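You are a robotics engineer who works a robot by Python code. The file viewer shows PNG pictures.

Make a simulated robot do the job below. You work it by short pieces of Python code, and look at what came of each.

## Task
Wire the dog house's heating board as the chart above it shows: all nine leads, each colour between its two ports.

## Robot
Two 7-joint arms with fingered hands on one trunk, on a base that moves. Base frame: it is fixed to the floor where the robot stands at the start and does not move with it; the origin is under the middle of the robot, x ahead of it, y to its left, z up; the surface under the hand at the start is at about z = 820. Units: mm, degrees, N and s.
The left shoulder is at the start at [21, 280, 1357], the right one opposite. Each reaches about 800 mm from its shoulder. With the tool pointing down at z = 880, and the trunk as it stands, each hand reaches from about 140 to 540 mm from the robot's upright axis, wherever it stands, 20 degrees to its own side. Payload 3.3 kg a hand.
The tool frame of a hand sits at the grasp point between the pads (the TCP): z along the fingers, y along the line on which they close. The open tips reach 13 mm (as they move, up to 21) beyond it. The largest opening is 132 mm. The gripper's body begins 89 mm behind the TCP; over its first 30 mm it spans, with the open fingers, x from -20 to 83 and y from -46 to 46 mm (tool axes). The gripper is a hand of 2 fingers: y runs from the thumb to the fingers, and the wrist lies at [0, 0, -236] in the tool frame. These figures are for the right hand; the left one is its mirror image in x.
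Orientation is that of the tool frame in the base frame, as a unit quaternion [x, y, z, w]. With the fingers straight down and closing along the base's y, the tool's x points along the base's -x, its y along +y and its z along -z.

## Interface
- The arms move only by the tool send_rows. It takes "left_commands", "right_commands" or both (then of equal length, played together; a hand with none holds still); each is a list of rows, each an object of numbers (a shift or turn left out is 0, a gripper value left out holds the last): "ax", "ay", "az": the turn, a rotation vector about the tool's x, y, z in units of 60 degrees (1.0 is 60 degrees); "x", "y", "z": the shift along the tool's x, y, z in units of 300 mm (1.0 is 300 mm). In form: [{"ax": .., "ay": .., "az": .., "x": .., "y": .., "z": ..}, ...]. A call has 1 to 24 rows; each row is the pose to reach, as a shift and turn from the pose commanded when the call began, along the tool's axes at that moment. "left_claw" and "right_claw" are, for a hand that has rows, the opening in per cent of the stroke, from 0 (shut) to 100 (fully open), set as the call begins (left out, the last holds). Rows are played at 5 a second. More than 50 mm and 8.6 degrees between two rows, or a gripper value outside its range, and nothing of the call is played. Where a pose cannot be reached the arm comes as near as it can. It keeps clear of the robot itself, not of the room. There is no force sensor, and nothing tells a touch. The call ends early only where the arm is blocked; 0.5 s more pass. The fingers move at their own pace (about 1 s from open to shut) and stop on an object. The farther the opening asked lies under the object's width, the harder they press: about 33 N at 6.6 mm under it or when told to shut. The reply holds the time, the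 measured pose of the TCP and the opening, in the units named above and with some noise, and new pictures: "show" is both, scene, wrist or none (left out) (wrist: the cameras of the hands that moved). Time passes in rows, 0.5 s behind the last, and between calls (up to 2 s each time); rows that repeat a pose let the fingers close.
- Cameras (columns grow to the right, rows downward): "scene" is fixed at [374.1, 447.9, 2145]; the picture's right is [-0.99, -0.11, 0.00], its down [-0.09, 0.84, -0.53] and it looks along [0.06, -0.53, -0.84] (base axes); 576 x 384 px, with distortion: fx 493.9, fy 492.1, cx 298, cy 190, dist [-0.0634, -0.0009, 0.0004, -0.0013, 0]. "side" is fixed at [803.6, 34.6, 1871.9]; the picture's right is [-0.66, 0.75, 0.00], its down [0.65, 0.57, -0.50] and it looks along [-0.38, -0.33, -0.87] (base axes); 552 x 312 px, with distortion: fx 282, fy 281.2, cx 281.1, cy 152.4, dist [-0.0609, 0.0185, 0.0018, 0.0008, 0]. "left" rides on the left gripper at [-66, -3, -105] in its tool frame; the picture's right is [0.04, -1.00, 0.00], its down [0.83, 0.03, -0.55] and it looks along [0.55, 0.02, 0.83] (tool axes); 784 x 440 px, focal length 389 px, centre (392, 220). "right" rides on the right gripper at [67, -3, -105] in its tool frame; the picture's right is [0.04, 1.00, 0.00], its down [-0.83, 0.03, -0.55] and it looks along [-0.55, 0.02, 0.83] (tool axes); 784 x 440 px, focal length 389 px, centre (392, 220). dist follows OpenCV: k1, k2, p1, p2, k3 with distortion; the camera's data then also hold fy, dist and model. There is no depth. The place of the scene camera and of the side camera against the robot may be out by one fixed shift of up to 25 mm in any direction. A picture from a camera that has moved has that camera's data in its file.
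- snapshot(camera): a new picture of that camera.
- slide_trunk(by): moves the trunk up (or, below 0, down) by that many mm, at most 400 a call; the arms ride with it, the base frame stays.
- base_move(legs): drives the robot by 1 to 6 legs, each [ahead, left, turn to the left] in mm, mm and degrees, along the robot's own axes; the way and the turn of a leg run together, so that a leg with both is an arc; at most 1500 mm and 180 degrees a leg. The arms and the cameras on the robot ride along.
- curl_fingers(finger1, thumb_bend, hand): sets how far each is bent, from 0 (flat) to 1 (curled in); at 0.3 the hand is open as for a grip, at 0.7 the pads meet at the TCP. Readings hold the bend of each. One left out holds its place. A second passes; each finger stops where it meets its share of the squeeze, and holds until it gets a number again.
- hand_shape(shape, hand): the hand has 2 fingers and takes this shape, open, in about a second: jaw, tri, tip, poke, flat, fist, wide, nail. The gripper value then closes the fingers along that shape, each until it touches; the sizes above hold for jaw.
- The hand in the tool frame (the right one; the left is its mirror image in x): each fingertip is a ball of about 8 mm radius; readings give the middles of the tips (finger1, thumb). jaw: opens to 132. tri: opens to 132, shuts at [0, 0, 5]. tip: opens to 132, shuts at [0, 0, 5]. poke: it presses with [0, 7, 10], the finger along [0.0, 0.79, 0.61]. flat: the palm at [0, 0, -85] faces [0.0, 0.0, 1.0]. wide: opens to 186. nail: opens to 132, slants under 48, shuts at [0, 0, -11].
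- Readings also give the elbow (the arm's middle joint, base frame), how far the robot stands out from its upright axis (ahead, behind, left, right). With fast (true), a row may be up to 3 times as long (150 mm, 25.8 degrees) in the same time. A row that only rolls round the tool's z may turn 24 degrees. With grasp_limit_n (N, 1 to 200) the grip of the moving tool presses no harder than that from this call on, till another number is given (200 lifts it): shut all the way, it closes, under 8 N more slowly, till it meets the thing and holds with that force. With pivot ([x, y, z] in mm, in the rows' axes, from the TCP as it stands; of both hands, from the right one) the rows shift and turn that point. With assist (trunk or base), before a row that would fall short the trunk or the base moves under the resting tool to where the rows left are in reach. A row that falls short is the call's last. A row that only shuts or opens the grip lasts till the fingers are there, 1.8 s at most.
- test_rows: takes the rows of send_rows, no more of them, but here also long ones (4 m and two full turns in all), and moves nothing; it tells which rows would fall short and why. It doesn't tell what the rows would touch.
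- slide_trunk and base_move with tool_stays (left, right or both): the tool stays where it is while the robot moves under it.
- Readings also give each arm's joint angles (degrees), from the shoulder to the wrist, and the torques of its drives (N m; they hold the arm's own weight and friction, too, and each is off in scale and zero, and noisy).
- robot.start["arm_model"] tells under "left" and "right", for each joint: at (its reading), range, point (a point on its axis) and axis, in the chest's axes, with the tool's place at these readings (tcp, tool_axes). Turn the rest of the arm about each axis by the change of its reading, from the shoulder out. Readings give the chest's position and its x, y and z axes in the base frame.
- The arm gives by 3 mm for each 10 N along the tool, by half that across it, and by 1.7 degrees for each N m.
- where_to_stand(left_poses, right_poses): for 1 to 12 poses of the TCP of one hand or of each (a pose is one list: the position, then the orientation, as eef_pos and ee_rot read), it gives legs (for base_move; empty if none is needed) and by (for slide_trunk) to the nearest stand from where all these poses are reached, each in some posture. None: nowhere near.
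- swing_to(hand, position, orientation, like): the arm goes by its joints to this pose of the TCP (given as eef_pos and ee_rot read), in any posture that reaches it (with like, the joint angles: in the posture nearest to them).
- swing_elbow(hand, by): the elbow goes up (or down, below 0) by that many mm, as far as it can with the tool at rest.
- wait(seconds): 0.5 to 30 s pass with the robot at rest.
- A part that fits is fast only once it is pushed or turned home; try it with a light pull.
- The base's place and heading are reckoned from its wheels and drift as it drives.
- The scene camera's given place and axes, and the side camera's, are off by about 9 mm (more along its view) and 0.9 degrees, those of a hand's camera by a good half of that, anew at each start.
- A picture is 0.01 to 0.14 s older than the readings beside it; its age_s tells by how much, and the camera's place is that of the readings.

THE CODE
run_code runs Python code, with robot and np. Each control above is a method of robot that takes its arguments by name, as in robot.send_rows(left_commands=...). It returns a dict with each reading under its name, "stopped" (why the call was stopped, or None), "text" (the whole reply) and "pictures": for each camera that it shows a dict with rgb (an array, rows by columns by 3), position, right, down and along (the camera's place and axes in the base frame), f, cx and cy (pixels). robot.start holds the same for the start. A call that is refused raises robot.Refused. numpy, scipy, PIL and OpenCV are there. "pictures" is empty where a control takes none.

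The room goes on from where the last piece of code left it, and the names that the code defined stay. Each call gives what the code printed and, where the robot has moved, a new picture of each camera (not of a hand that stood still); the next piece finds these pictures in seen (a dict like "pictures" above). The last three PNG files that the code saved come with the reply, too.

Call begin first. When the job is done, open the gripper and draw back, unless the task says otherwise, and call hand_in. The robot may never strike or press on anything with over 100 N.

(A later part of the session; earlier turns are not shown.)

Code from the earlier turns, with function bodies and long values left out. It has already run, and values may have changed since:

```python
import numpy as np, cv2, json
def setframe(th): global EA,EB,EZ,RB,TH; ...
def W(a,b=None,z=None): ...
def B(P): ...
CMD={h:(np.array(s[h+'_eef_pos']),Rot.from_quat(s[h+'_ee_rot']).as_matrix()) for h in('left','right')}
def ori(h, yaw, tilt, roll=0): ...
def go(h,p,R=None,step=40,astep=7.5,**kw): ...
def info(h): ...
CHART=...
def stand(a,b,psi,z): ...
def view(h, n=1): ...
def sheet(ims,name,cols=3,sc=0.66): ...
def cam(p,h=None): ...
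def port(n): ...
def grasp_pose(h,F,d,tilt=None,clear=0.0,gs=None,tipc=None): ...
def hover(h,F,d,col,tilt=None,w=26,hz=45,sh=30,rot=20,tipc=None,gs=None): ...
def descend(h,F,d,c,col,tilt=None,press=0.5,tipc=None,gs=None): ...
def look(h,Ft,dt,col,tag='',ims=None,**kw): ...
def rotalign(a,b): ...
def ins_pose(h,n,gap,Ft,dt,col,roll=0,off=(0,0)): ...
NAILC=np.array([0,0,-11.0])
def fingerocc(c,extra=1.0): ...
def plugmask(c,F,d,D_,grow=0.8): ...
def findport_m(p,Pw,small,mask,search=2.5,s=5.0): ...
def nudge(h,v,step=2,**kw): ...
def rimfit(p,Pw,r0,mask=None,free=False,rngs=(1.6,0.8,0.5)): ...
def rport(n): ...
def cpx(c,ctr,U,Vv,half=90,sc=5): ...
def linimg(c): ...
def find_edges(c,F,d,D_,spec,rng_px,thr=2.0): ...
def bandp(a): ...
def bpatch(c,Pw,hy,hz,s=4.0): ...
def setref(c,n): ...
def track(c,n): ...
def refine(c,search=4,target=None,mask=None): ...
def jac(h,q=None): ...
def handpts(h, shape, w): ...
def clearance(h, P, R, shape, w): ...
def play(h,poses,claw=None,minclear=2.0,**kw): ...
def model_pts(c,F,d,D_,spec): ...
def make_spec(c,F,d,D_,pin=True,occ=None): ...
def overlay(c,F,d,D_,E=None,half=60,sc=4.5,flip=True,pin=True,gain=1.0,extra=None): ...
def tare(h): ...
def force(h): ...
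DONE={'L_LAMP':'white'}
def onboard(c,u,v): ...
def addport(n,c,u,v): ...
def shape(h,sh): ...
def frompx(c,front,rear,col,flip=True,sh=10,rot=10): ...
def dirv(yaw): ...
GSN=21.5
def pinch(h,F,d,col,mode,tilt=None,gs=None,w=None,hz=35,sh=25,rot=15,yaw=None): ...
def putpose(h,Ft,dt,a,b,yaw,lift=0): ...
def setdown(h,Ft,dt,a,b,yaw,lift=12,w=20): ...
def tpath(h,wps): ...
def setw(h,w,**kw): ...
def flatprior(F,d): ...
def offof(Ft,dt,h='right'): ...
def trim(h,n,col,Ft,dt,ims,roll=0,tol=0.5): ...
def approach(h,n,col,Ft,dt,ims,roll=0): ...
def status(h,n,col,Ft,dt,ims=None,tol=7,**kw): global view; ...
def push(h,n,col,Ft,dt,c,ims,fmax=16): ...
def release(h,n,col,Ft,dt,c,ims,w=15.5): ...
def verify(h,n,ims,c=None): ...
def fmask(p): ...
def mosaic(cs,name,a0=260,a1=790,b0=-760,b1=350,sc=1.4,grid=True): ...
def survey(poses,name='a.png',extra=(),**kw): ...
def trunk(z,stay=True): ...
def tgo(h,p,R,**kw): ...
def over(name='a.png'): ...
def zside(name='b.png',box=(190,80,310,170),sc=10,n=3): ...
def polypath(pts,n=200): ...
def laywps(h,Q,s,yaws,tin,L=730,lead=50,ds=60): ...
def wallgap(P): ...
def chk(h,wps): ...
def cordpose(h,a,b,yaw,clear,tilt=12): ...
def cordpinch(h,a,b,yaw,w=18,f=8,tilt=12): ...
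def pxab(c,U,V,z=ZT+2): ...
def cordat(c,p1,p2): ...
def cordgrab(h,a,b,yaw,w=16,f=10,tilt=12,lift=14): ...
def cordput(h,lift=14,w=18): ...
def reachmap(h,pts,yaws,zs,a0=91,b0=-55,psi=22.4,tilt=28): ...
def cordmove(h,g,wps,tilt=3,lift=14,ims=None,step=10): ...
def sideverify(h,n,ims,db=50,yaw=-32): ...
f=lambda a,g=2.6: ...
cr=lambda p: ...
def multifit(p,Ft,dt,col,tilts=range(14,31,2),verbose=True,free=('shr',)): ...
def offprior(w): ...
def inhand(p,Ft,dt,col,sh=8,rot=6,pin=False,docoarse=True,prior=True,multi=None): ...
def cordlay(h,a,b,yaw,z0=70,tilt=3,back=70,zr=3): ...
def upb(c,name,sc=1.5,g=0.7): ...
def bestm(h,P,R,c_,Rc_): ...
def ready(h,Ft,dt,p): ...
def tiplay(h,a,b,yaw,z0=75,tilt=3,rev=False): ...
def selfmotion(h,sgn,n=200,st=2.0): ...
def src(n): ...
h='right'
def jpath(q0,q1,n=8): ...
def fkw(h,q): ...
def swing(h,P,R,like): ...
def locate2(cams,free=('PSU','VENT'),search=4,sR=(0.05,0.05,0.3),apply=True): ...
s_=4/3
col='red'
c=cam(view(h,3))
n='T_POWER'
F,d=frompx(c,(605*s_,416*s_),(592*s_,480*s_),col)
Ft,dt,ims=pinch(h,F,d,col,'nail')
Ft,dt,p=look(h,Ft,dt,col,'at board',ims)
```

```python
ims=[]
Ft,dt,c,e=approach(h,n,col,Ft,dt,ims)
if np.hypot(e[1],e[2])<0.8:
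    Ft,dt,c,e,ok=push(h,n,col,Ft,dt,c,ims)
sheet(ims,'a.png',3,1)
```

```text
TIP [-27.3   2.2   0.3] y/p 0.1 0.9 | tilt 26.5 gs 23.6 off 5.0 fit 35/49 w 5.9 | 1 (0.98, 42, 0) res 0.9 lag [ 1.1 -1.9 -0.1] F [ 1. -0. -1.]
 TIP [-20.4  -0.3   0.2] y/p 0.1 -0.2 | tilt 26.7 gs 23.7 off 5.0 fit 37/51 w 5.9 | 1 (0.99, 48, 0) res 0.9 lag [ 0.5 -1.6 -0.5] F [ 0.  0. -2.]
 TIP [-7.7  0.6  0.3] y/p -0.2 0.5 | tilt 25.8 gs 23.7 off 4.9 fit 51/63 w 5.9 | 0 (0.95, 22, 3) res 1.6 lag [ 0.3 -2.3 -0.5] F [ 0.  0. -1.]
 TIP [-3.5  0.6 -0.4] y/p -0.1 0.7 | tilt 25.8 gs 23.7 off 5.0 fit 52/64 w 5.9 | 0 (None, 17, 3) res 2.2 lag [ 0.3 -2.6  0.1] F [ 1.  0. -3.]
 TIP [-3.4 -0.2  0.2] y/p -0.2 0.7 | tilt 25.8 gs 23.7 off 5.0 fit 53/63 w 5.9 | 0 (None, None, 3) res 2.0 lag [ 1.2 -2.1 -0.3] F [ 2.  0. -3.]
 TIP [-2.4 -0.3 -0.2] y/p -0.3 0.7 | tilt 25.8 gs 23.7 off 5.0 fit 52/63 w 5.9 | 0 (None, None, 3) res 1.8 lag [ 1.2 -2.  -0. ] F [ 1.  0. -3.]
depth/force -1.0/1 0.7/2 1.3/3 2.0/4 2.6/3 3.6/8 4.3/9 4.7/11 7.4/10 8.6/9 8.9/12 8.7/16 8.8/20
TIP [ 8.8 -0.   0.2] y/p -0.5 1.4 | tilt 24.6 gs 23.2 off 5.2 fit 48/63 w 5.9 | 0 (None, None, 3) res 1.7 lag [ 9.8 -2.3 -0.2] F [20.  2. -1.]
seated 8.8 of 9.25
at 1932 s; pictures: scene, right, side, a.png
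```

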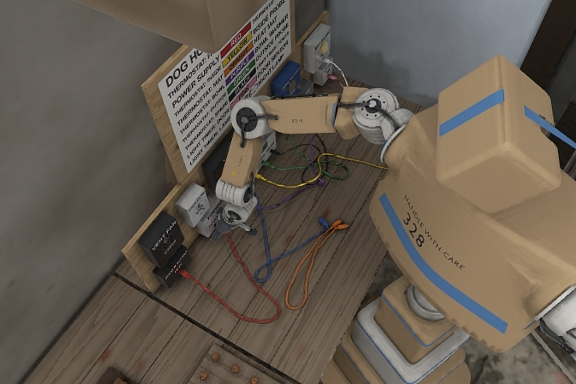

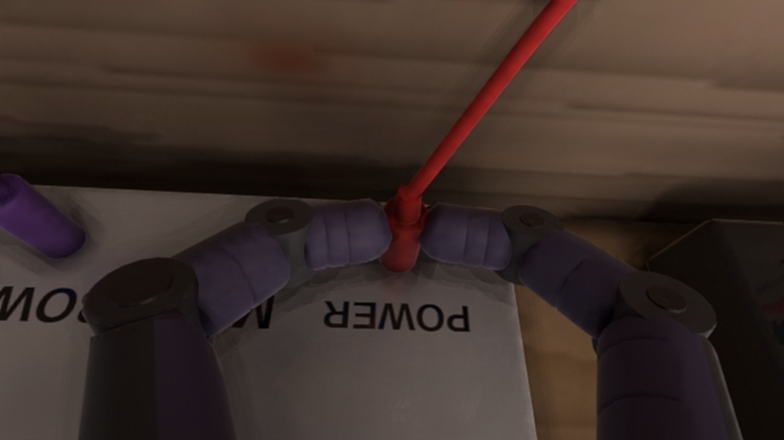

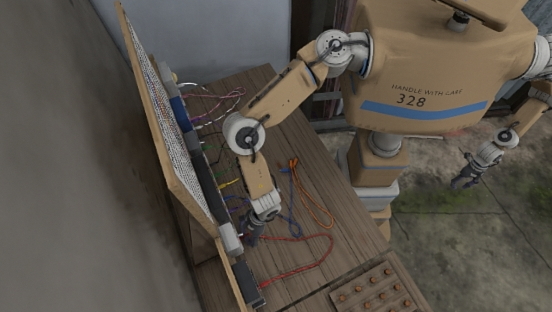

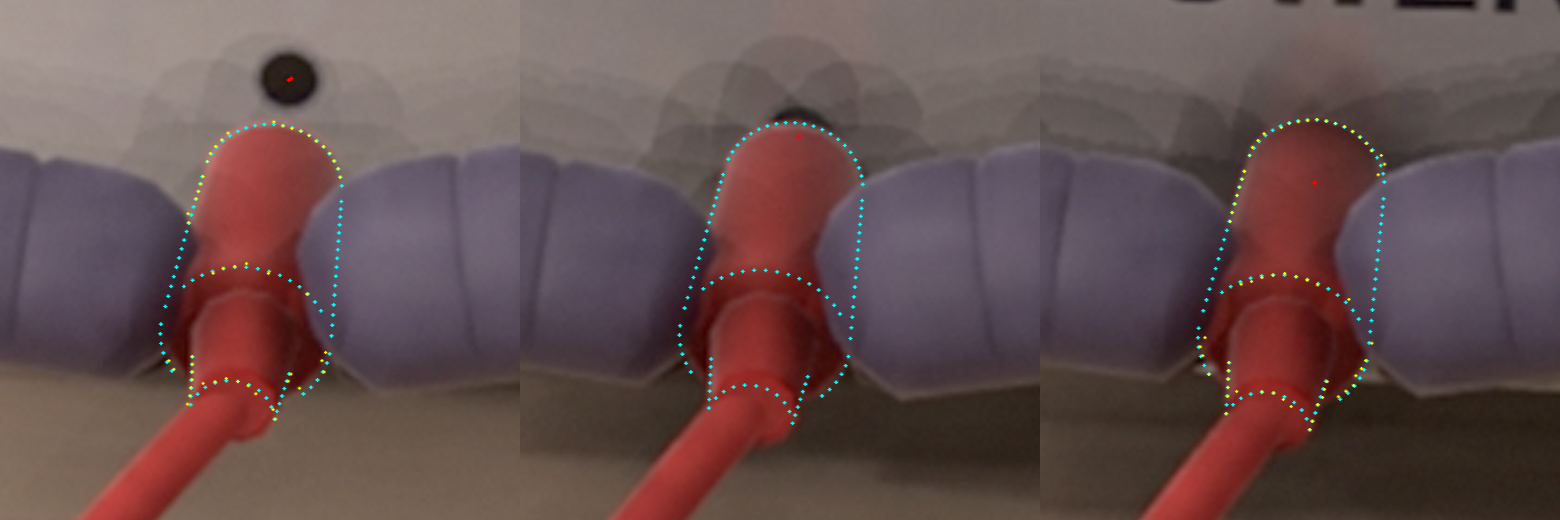

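```python
ims=[]
release(h,n,col,Ft,dt,c,ims); sideverify(h,n,ims,db=-50,yaw=32); sheet(ims,'a.png',3,1); print(len(DONE))
go(h,CMD[h][0]+W(-50,0,40)); over('b.png')
```

```text
pull TIP [ 8.8 -0.   0.2] y/p -0.5 1.3 | tilt 25.1 gs 23.2 off 5.3 fit 48/66 w 5.6 | 0 (None, None, 3) res 2.5 lag [-0.4 -2.4 -0.3] F [-0.  0. -2.]
T_POWER red gap to face -0.38 fit 56 88 ports 0
14
at 1946 s; pictures: scene, right, side, a.png, b.png
```

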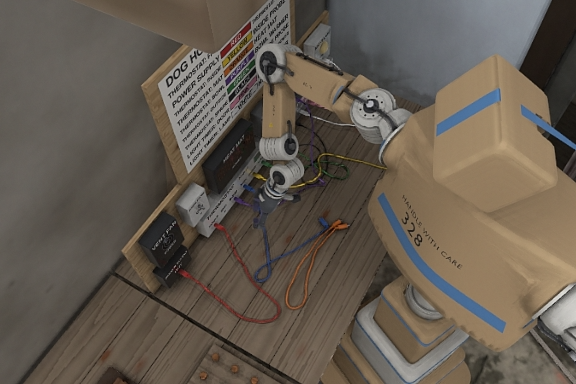

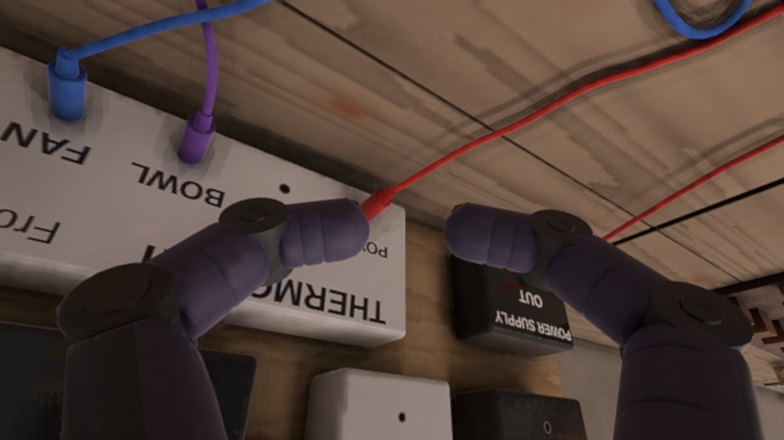

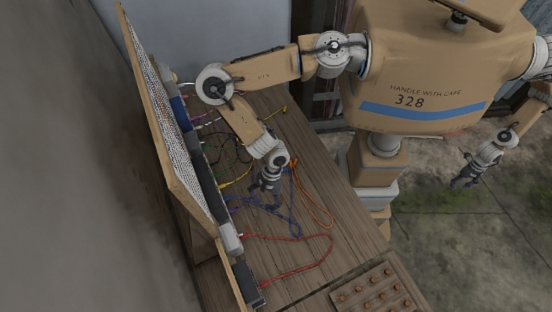

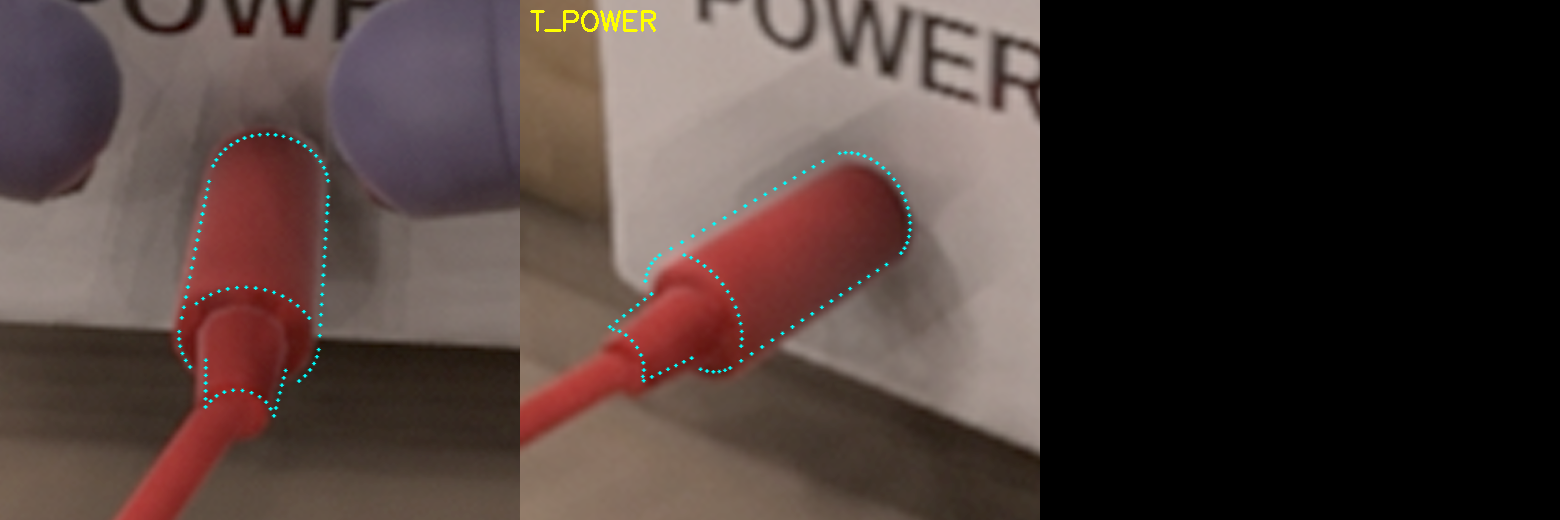

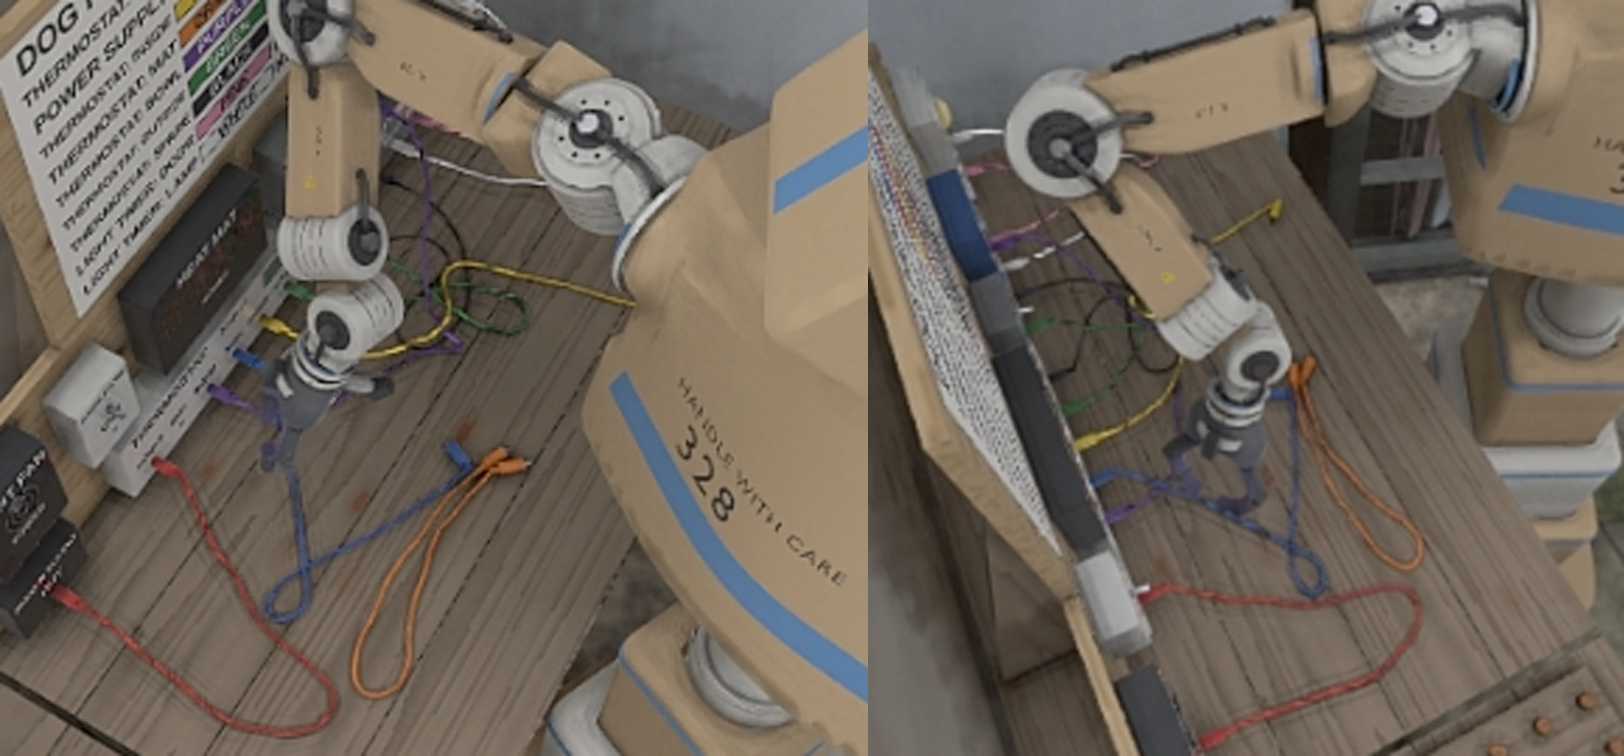

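```python
poses=[(W(540,40,930),ori(h,40,5)),(W(500,-110,930),ori(h,40,0))]
chk(h,poses)
for nm,(P,R) in {'grab70':cordpose(h,480,-90,70,0,3),'grab-110':cordpose(h,480,-90,-110,0,3),'pick0':(W(490,-135,825),ori(h,0,28)),'pick0u':(W(490,-135,825),ori(h,0,2))}.items():
    print(nm,[round(bestm(h,P,R,*stand(*s))) for s in [(109,-13,64,1400),(109,-13,64,1450),(100,-20,55,1400),(90,-60,45,1400),(91,-55,23,1400)]])
```

```text
[540.  40. 930.] e 0.0 m 23 [  66.   64. -107.  120.  -58.  -33.   74.] elbow [ 646. -107. 1330.] wall 718 816
[ 500. -110.  930.] e 0.0 m 10 [  43.   86. -108.  134.  -35.  -41.   50.] elbow [ 633. -223. 1360.] wall 603 678
every row is in reach
grab70 [34, 47, 39, 33, 26]
grab-110 [21, 34, 22, 26, 26]
pick0 [16, 33, 28, 39, 47]
pick0u [32, 46, 36, 32, 24]
at 1946 s; pictures: scene, side
```

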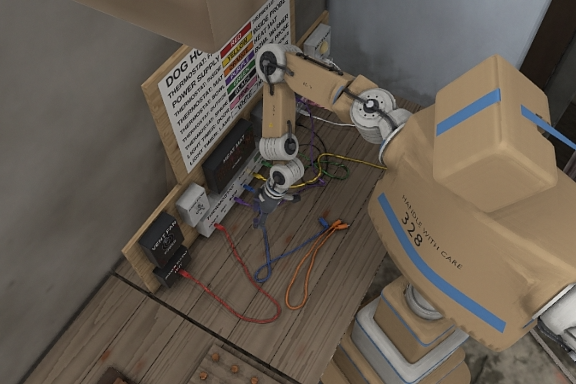

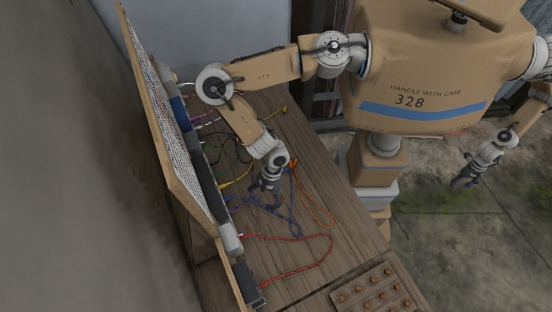

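```python
trunk(1440)
tgo(h,W(560,85,885),ori(h,40,3)); c1=cam(view(h,3))
tgo(h,W(520,0,915),ori(h,40,0)); tgo(h,W(495,-105,900),ori(h,40,0)); c2=cam(view(h,3))
upb(c1,'a.png',1.5,0.85); upb(c2,'b.png',1.5,0.85); info(h)
```

```text
chest z 1439.8
right abz [ 493.5 -103.9  903.3] cmd [ 495. -105.  900.] w 19.9 q [46.2, 71.9, -123.7, 120.5, -18.4, -41.7, 46.8] elbow [ 639. -175. 1350.] t 1954.0
at 1954 s; pictures: scene, right, left, side, a.png, b.png
```

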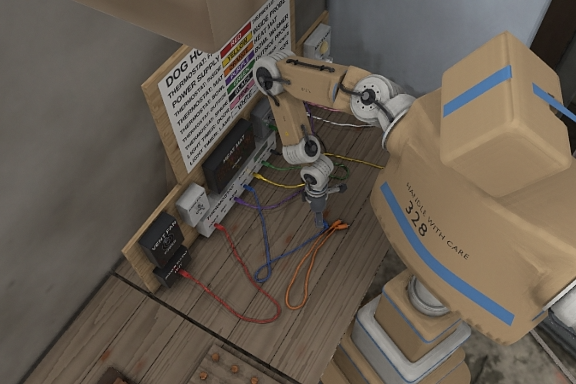

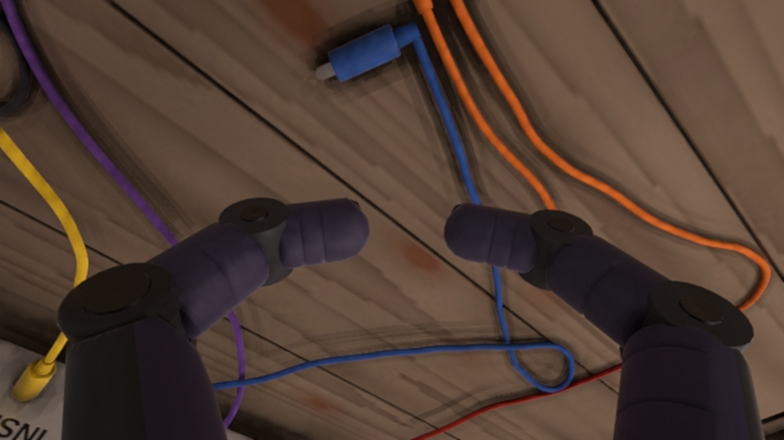

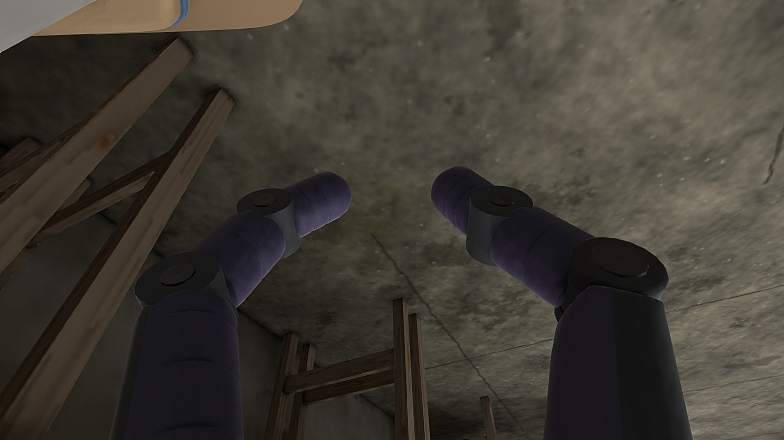

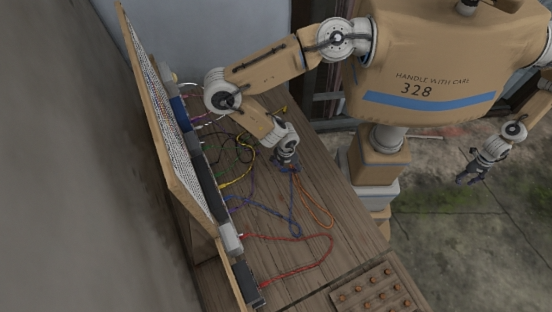

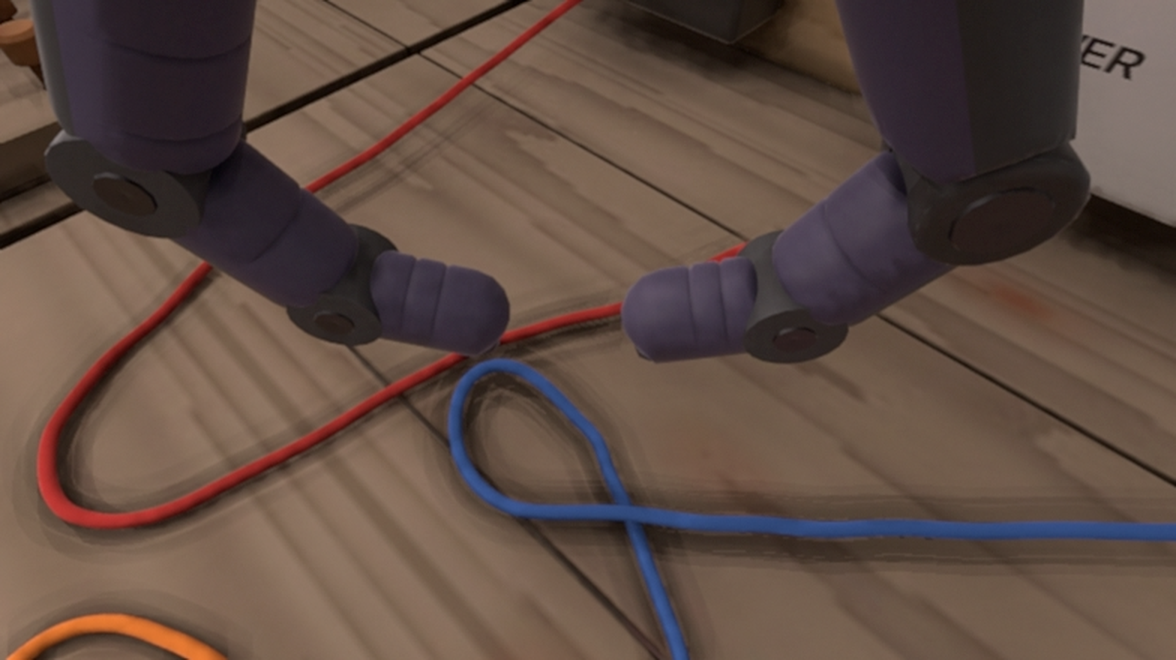

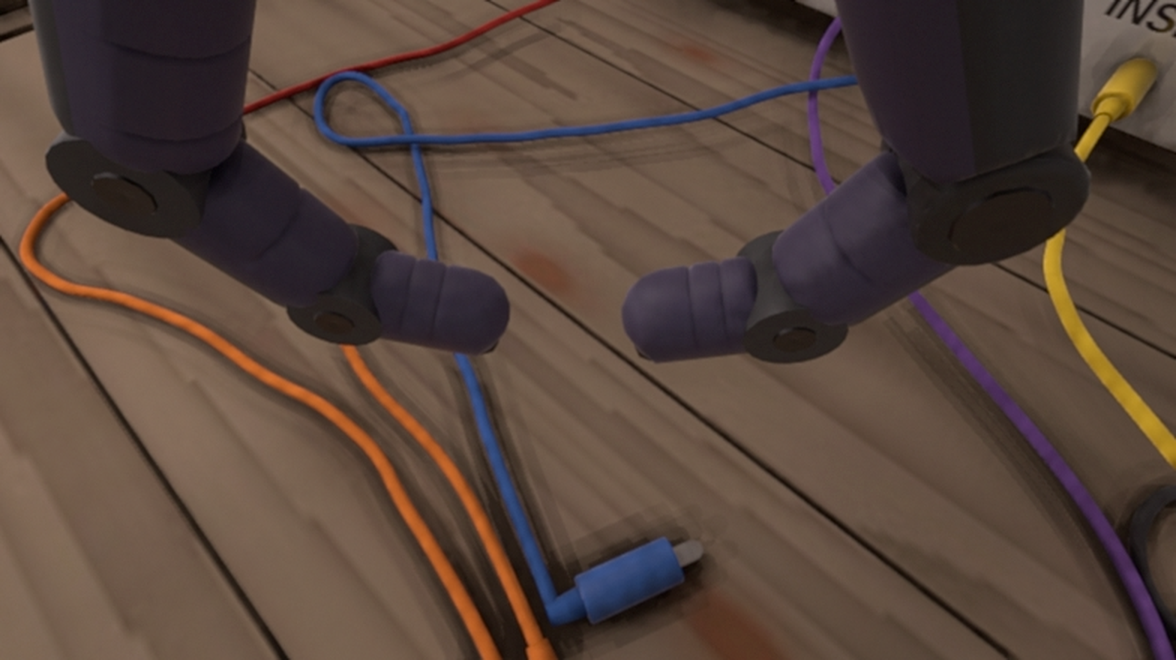

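```python
col='blue'
F,d=frompx(c2,(668*s_,560*s_),(588*s_,597*s_),col)
P,R=grasp_pose(h,F,d,28,0,gs=GSN,tipc=NAILC)
print([round(bestm(h,P,R,*stand(*s))) for s in [(109,-13,64,1440),(109,-13,64,1470),(100,-20,55,1440),(100,-20,55,1470),(90,-60,45,1440)]])
chk(h,[(P+EZ*35,R),(P,R),(P+EZ*60,R),(W(540,-30,960),ori(h,0,28)),(W(600,80,1060),ori(h,10,28)),(W(685,218,1004),ori(h,0,28)),(W(735,218,990),ori(h,0,28))])
```

```text
blue F [ 493.2 -141.3  826.6] yaw -25.0 pitch 1.5 n 74 inl 69 med 0.17
[36, 41, 37, 42, 38]
[ 478. -134.  856.] e 0.0 m 30 [ -5.  49. -72. 106. -20. -84.  94.] elbow [ 540. -216. 1234.] wall 586 669
[ 478. -134.  821.] e 0.0 m 36 [  1.  45. -81.  96. -18. -78.  97.] elbow [ 535. -192. 1220.] wall 607 669
[ 478. -134.  881.] e 0.0 m 26 [-11.  51. -63. 113. -23. -88.  93.] elbow [ 539. -235. 1242.] wall 567 669
[540. -30. 960.] e 0.0 m 15 [-22.  51. -31. 128. -20. -90.  45.] elbow [ 534. -260. 1254.] wall 541 737
[ 600.   80. 1060.] e 0.0 m 9 [ -11.   25.   -4.  132.   -4. -106.  -20.] elbow [ 463. -193. 1179.] wall 588 841
[ 685.  218. 1004.] e 0.0 m 23 [ 23.  22. -18.  82.  -5. -92.  -9.] elbow [ 510.  -44. 1203.] wall 744 1014
[735. 218. 990.] e 0.0 m 32 [ 27.  23. -15.  69.  -7. -83. -13.] elbow [ 523.  -32. 1215.] wall 759 1026
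every row is in reach
at 1954 s; pictures: scene, side
```

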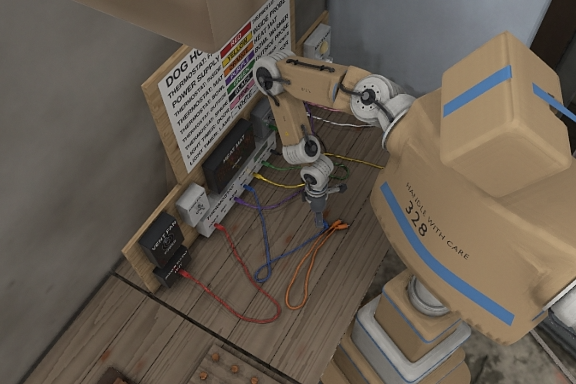

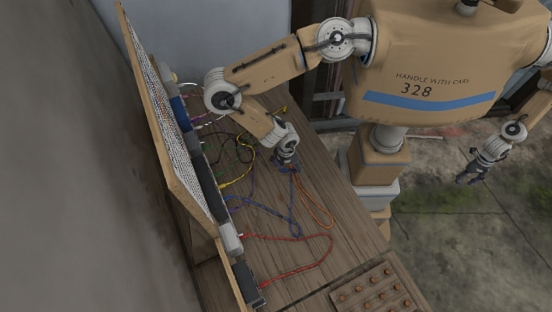

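```python
trunk(1462)
n='VENT'; assert n in CHART[col]
tgo(h,P+EZ*70,R,step=15,astep=6); info(h)
Ft,dt,ims=pinch(h,F,d,col,'nail')
go(h,CMD[h][0]+EZ*40,step=8)
Ft,dt,p=look(h,Ft,dt,col,'up',ims); sheet(ims,'a.png',4,0.75); info(h)
```

```text
chest z 1460.2
right abz [ 477.4 -133.5  890.8] cmd [ 478.4 -134.4  891. ] w 19.9 q [-7.3, 49.4, -67.8, 110.0, -25.7, -87.4, 97.8] elbow [ 543. -224. 1254.] t 1958.0
hover F [ 493.9 -140.2  826. ] yaw -24.6 pitch -0.4 n 93 inl 75 med 0.23
near F [ 492.3 -141.2  825.8] yaw -24.4 pitch -0.4 n 94 inl 80 med 0.22
down: along -0.4 side -0.4 up 4.1 z 830.2 lag -1.5 F [-0.  1. -3.]
held (w0 9.7) Ft [-18.02  -0.92   3.29] tilt 27.8 side -0.7 gs 22.6 off [1.9 0.3 3.7] n 64 inl 45 med 0.24 w 7.7
up Ft [-18.31  -0.93   3.08] tilt 26.9 side -0.8 gs 22.6 off [1.9 0.4 3.7] n 60 inl 37 med 0.29 w 7.5
right abz [ 478.8 -135.5  866.5] cmd [ 478.6 -134.9  867.7] w 7.5 q [-0.9, 47.7, -75.7, 103.5, -28.2, -82.9, 103.6] elbow [ 544. -204. 1247.] t 1970.7
at 1971 s; pictures: scene, right, left, side, a.png
```

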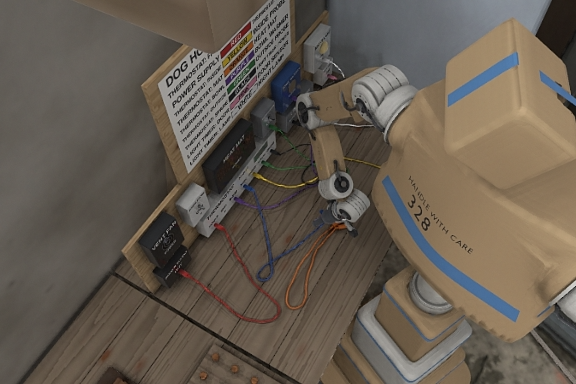

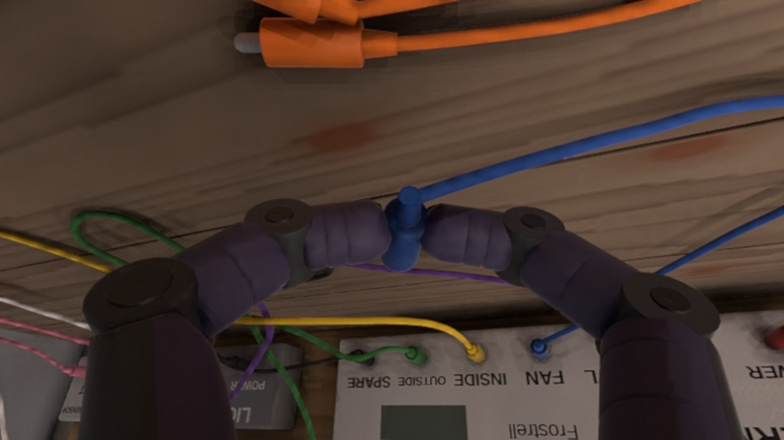

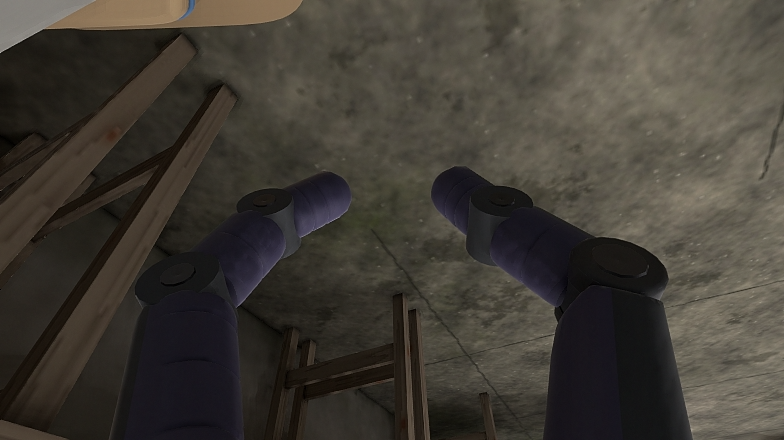

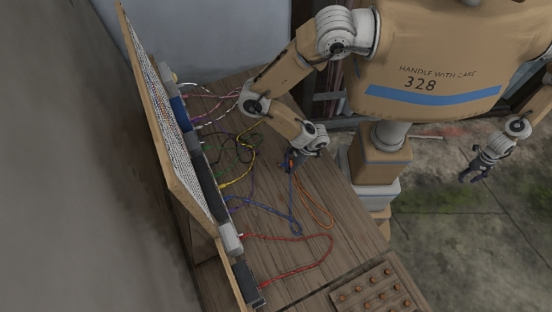

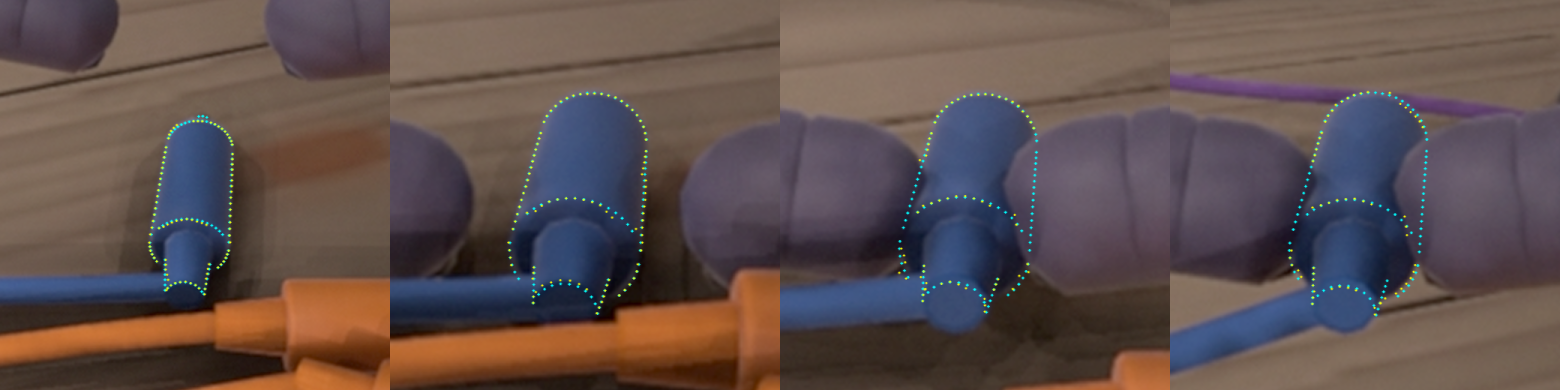

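```python
wps=[(W(520,-85,940),ori(h,-5,28)),(W(555,-10,1010),ori(h,10,28)),(W(585,85,1060),ori(h,20,28)),(W(635,175,1040),ori(h,10,28)),(W(685,218,1004),ori(h,0,28))]
chk(h,wps)
if 'every row' in tpath(h,wps):
    for P,R in wps[:3]: go(h,P,R,step=10,astep=3)
    ims=[]; Ft,dt,p=look(h,Ft,dt,col,'high',ims); info(h); over('a.png')
```

```text
[520. -85. 940.] e 0.0 m 22 [ -3.  58. -65. 121. -36. -87.  87.] elbow [ 575. -218. 1290.] wall 592 688
[ 555.  -10. 1010.] e 0.0 m 10 [-29.  49. -19. 133. -16. -88.  25.] elbow [ 524. -279. 1280.] wall 521 742
[ 585.   85. 1060.] e 0.0 m 12 [-16.  26.  -5. 131.  -5. -97. -26.] elbow [ 455. -214. 1204.] wall 566 825
[ 635.  175. 1040.] e 0.0 m 18 [  8.  24. -14. 105.  -6. -97. -16.] elbow [ 491. -108. 1202.] wall 677 941
[ 685.  218. 1004.] e 0.0 m 27 [ 23.  22. -21.  78.  -3. -88.  -9.] elbow [ 509.  -44. 1223.] wall 744 1014
every row is in reach
high Ft [-18.62  -1.09   2.82] tilt 25.6 side -1.0 gs 22.7 off [1.9 0.3 3.9] n 70 inl 50 med 0.14 w 7.0
right abz [ 583.3   84.1 1058.7] cmd [ 585.   85. 1060.] w 7.0 q [-15.3, 28.8, -8.6, 132.3, -4.6, -97.8, -21.2] elbow [ 467. -220. 1210.] t 1979.0
at 1979 s; pictures: scene, right, side, a.png
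```

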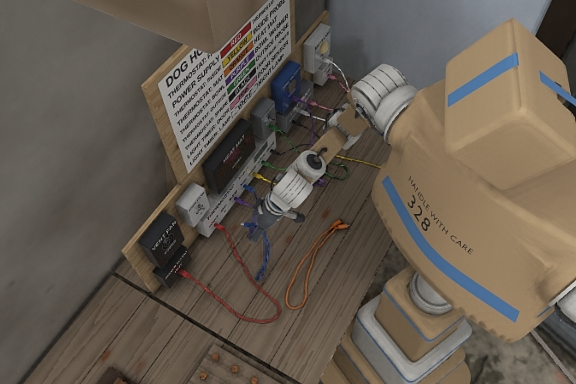

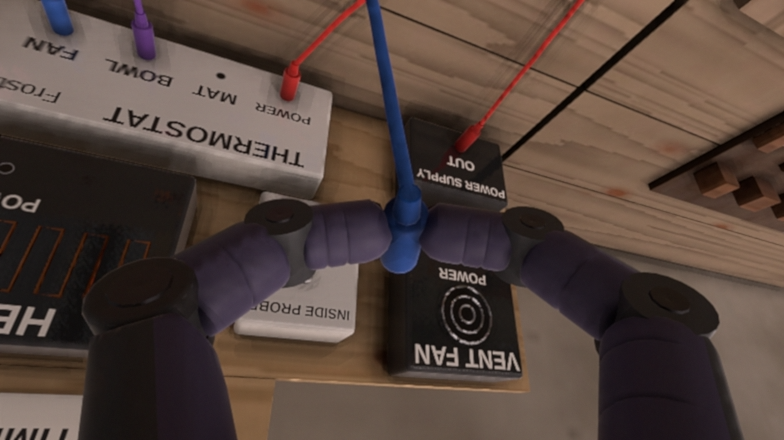

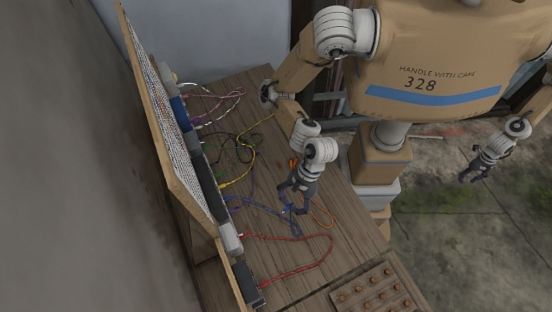

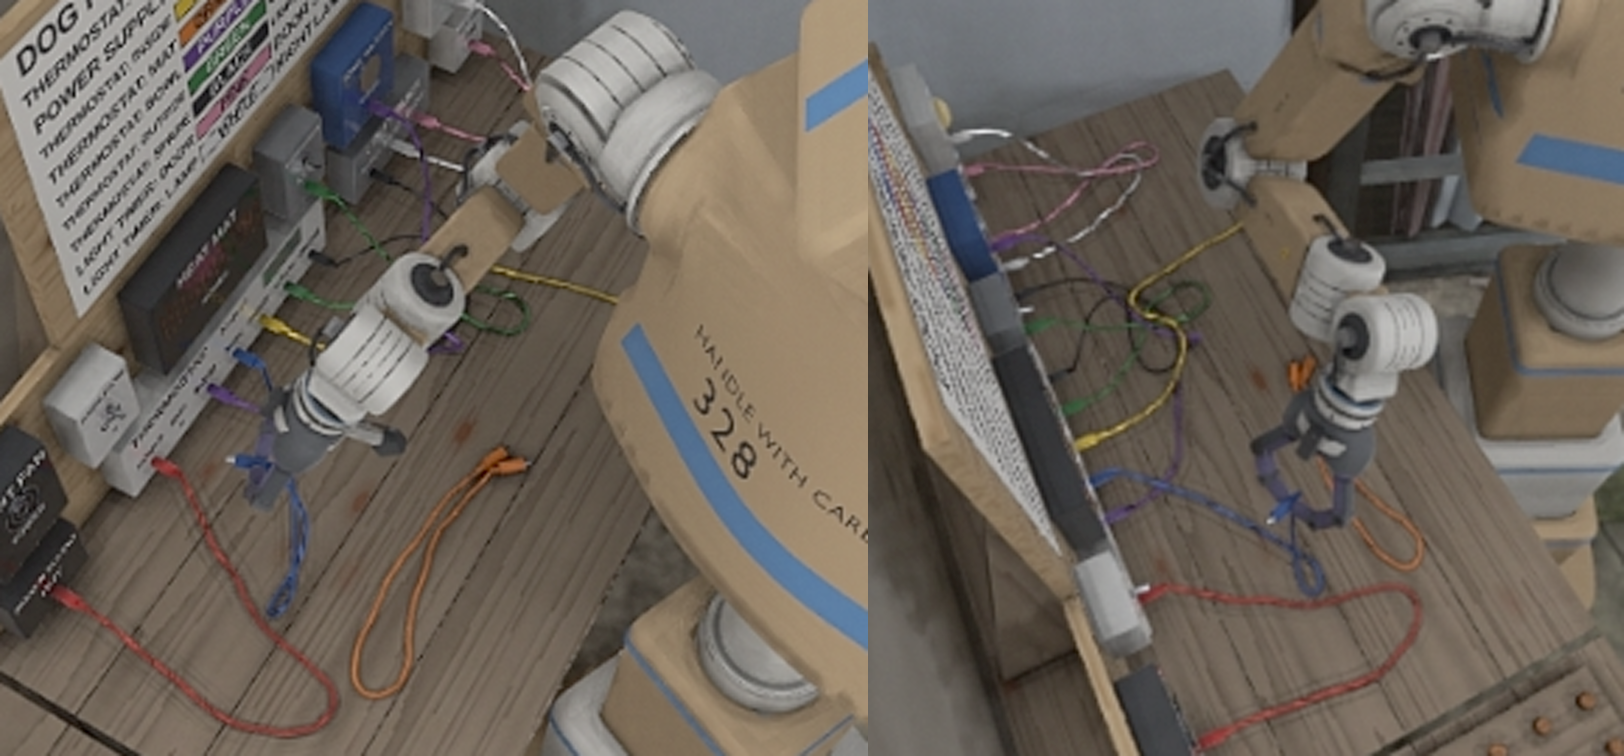

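```python
for P,R in wps[3:]: go(h,P,R,step=8,astep=3)
ims=[]; Ft,dt,p=look(h,Ft,dt,col,'at board',ims); print('ready',ready(h,Ft,dt,p)); info(h); over('a.png')
```

```text
at board Ft [-18.53  -1.15   2.18] tilt 23.6 side -1.1 gs 22.2 off [1.8 0.3 4.2] n 65 inl 49 med 0.13 w 6.9
ready True
right abz [ 684.   217.7 1005.1] cmd [ 685.  218. 1004.] w 6.9 q [22.5, 22.0, -21.1, 80.2, -2.9, -89.1, -8.8] elbow [ 516.  -48. 1221.] t 1984.9
at 1985 s; pictures: scene, right, side, a.png
```

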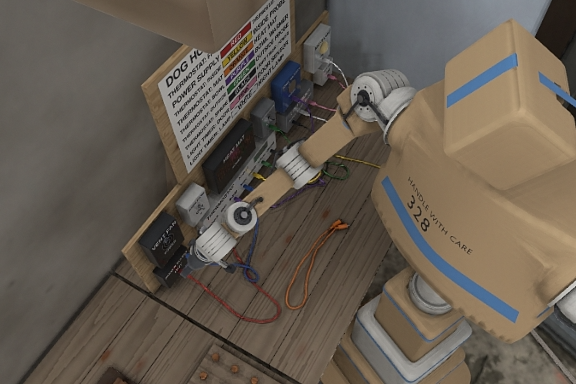

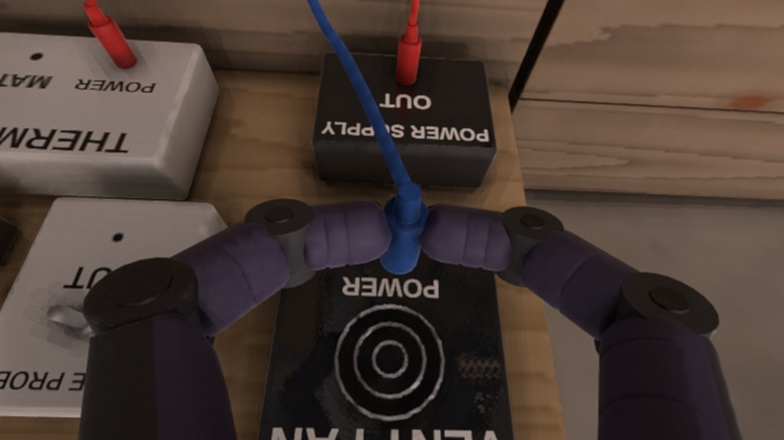

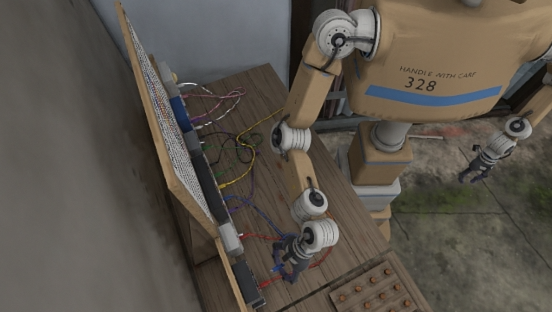

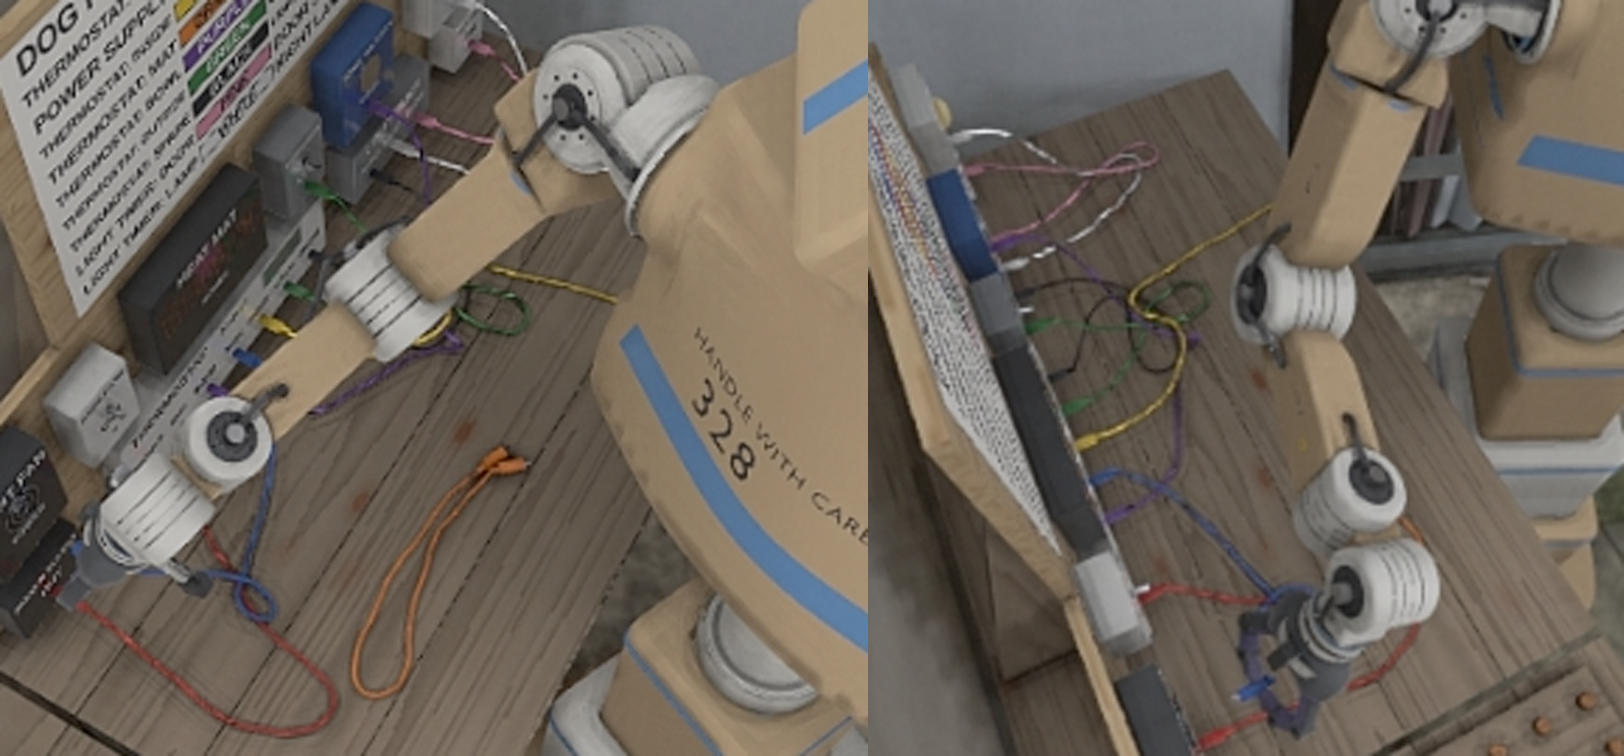

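```python
ims=[]
Ft,dt,c,e=approach(h,n,col,Ft,dt,ims)
if np.hypot(e[1],e[2])<0.8:
    Ft,dt,c,e,ok=push(h,n,col,Ft,dt,c,ims)
sheet(ims,'a.png',3,1)
```

```text
TIP [-23.8   1.4   0.2] y/p -0.4 1.1 | tilt 22.7 gs 22.2 off 4.8 fit 52/68 w 6.3 | 2 (0.98, 48, 0) res 4.1 lag [-2.2 -1.4  0.2] F [-0. -0.  0.]
 TIP [-21.7   0.3   0.3] y/p 0.3 0.3 | tilt 22.4 gs 22.2 off 4.8 fit 50/65 w 6.3 | 2 (0.96, 44, 0) res 2.4 lag [-1.6 -1.6  0.1] F [-0. -0.  1.]
 TIP [-8.4 -0.5  0.1] y/p -0.3 0.1 | tilt 22.1 gs 22.1 off 4.8 fit 49/64 w 6.3 | 1 (0.98, 26, 3) res 2.5 lag [-1.2 -1.3 -0. ] F [-0. -0.  1.]
 TIP [-2.5 -0.2 -0.2] y/p -0.2 0.1 | tilt 22.1 gs 22.2 off 4.8 fit 55/67 w 6.3 | 1 (None, 17, 3) res 3.5 lag [-2.2 -1.3  0.2] F [-1. -0.  1.]
depth/force -1.9/1 -0.4/0 0.4/1 1.8/3 2.3/3 2.7/5 3.8/6 4.4/8 5.1/10 6.2/12 9.6/9 10.1/11 10.2/15 10.5/18
TIP [10.5  0.   0.1] y/p -0.6 2.4 | tilt 19.8 gs 21.9 off 5.2 fit 53/67 w 5.4 | 0 (None, None, 3) res 2.4 lag [ 6.2 -1.5  0.9] F [18.  3.  3.]
seated 10.5 of 9.25
at 2004 s; pictures: scene, right, side, a.png
```

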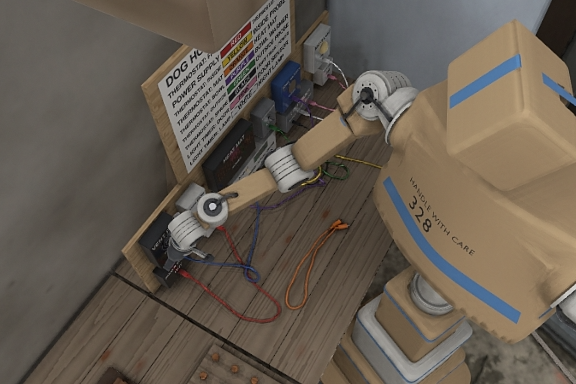

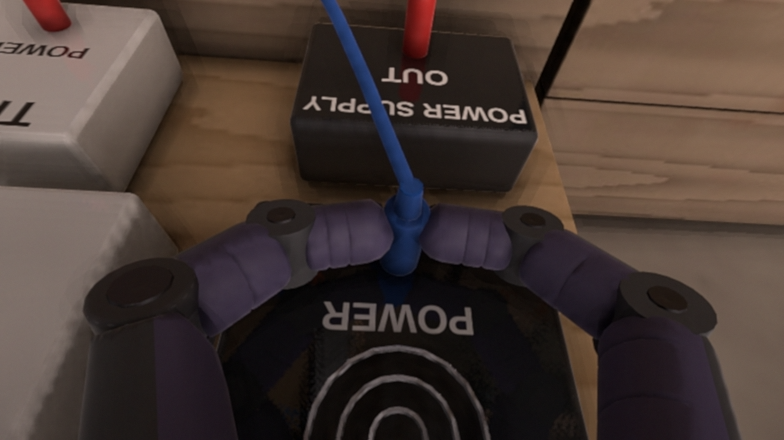

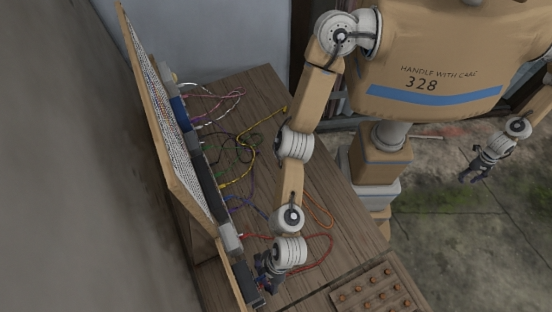

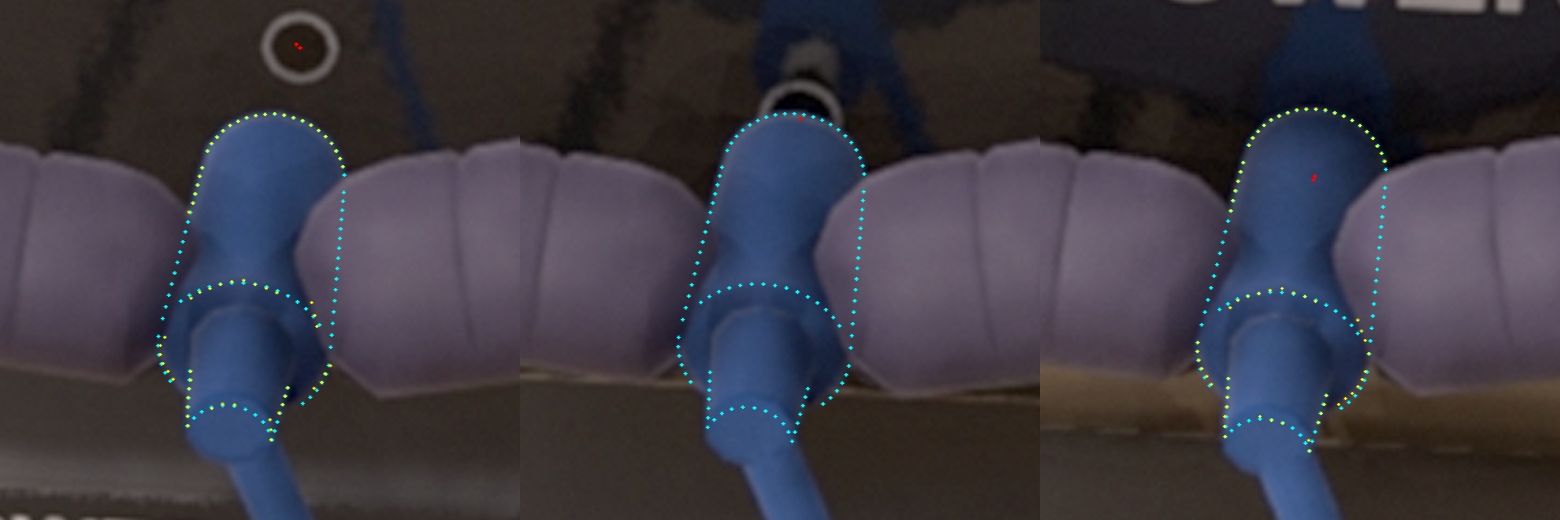

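```python
ims=[]
release(h,n,col,Ft,dt,c,ims,up2=(-18,0,12)); sideverify(h,n,ims,db=-35,yaw=24); sheet(ims,'a.png',3,1); print(len(DONE))
go(h,CMD[h][0]+W(-60,0,10)); over('b.png')
```

```text
pull TIP [10.3 -0.   0. ] y/p -0.8 2.1 | tilt 20.2 gs 22.1 off 5.3 fit 52/65 w 5.1 | 0 (0.31, None, 3) res 2.5 lag [-3.5 -1.7  0.6] F [-3.  2.  1.]
VENT blue gap to face -0.70 fit 73 91 ports 1
15
at 2018 s; pictures: scene, right, side, a.png, b.png
```

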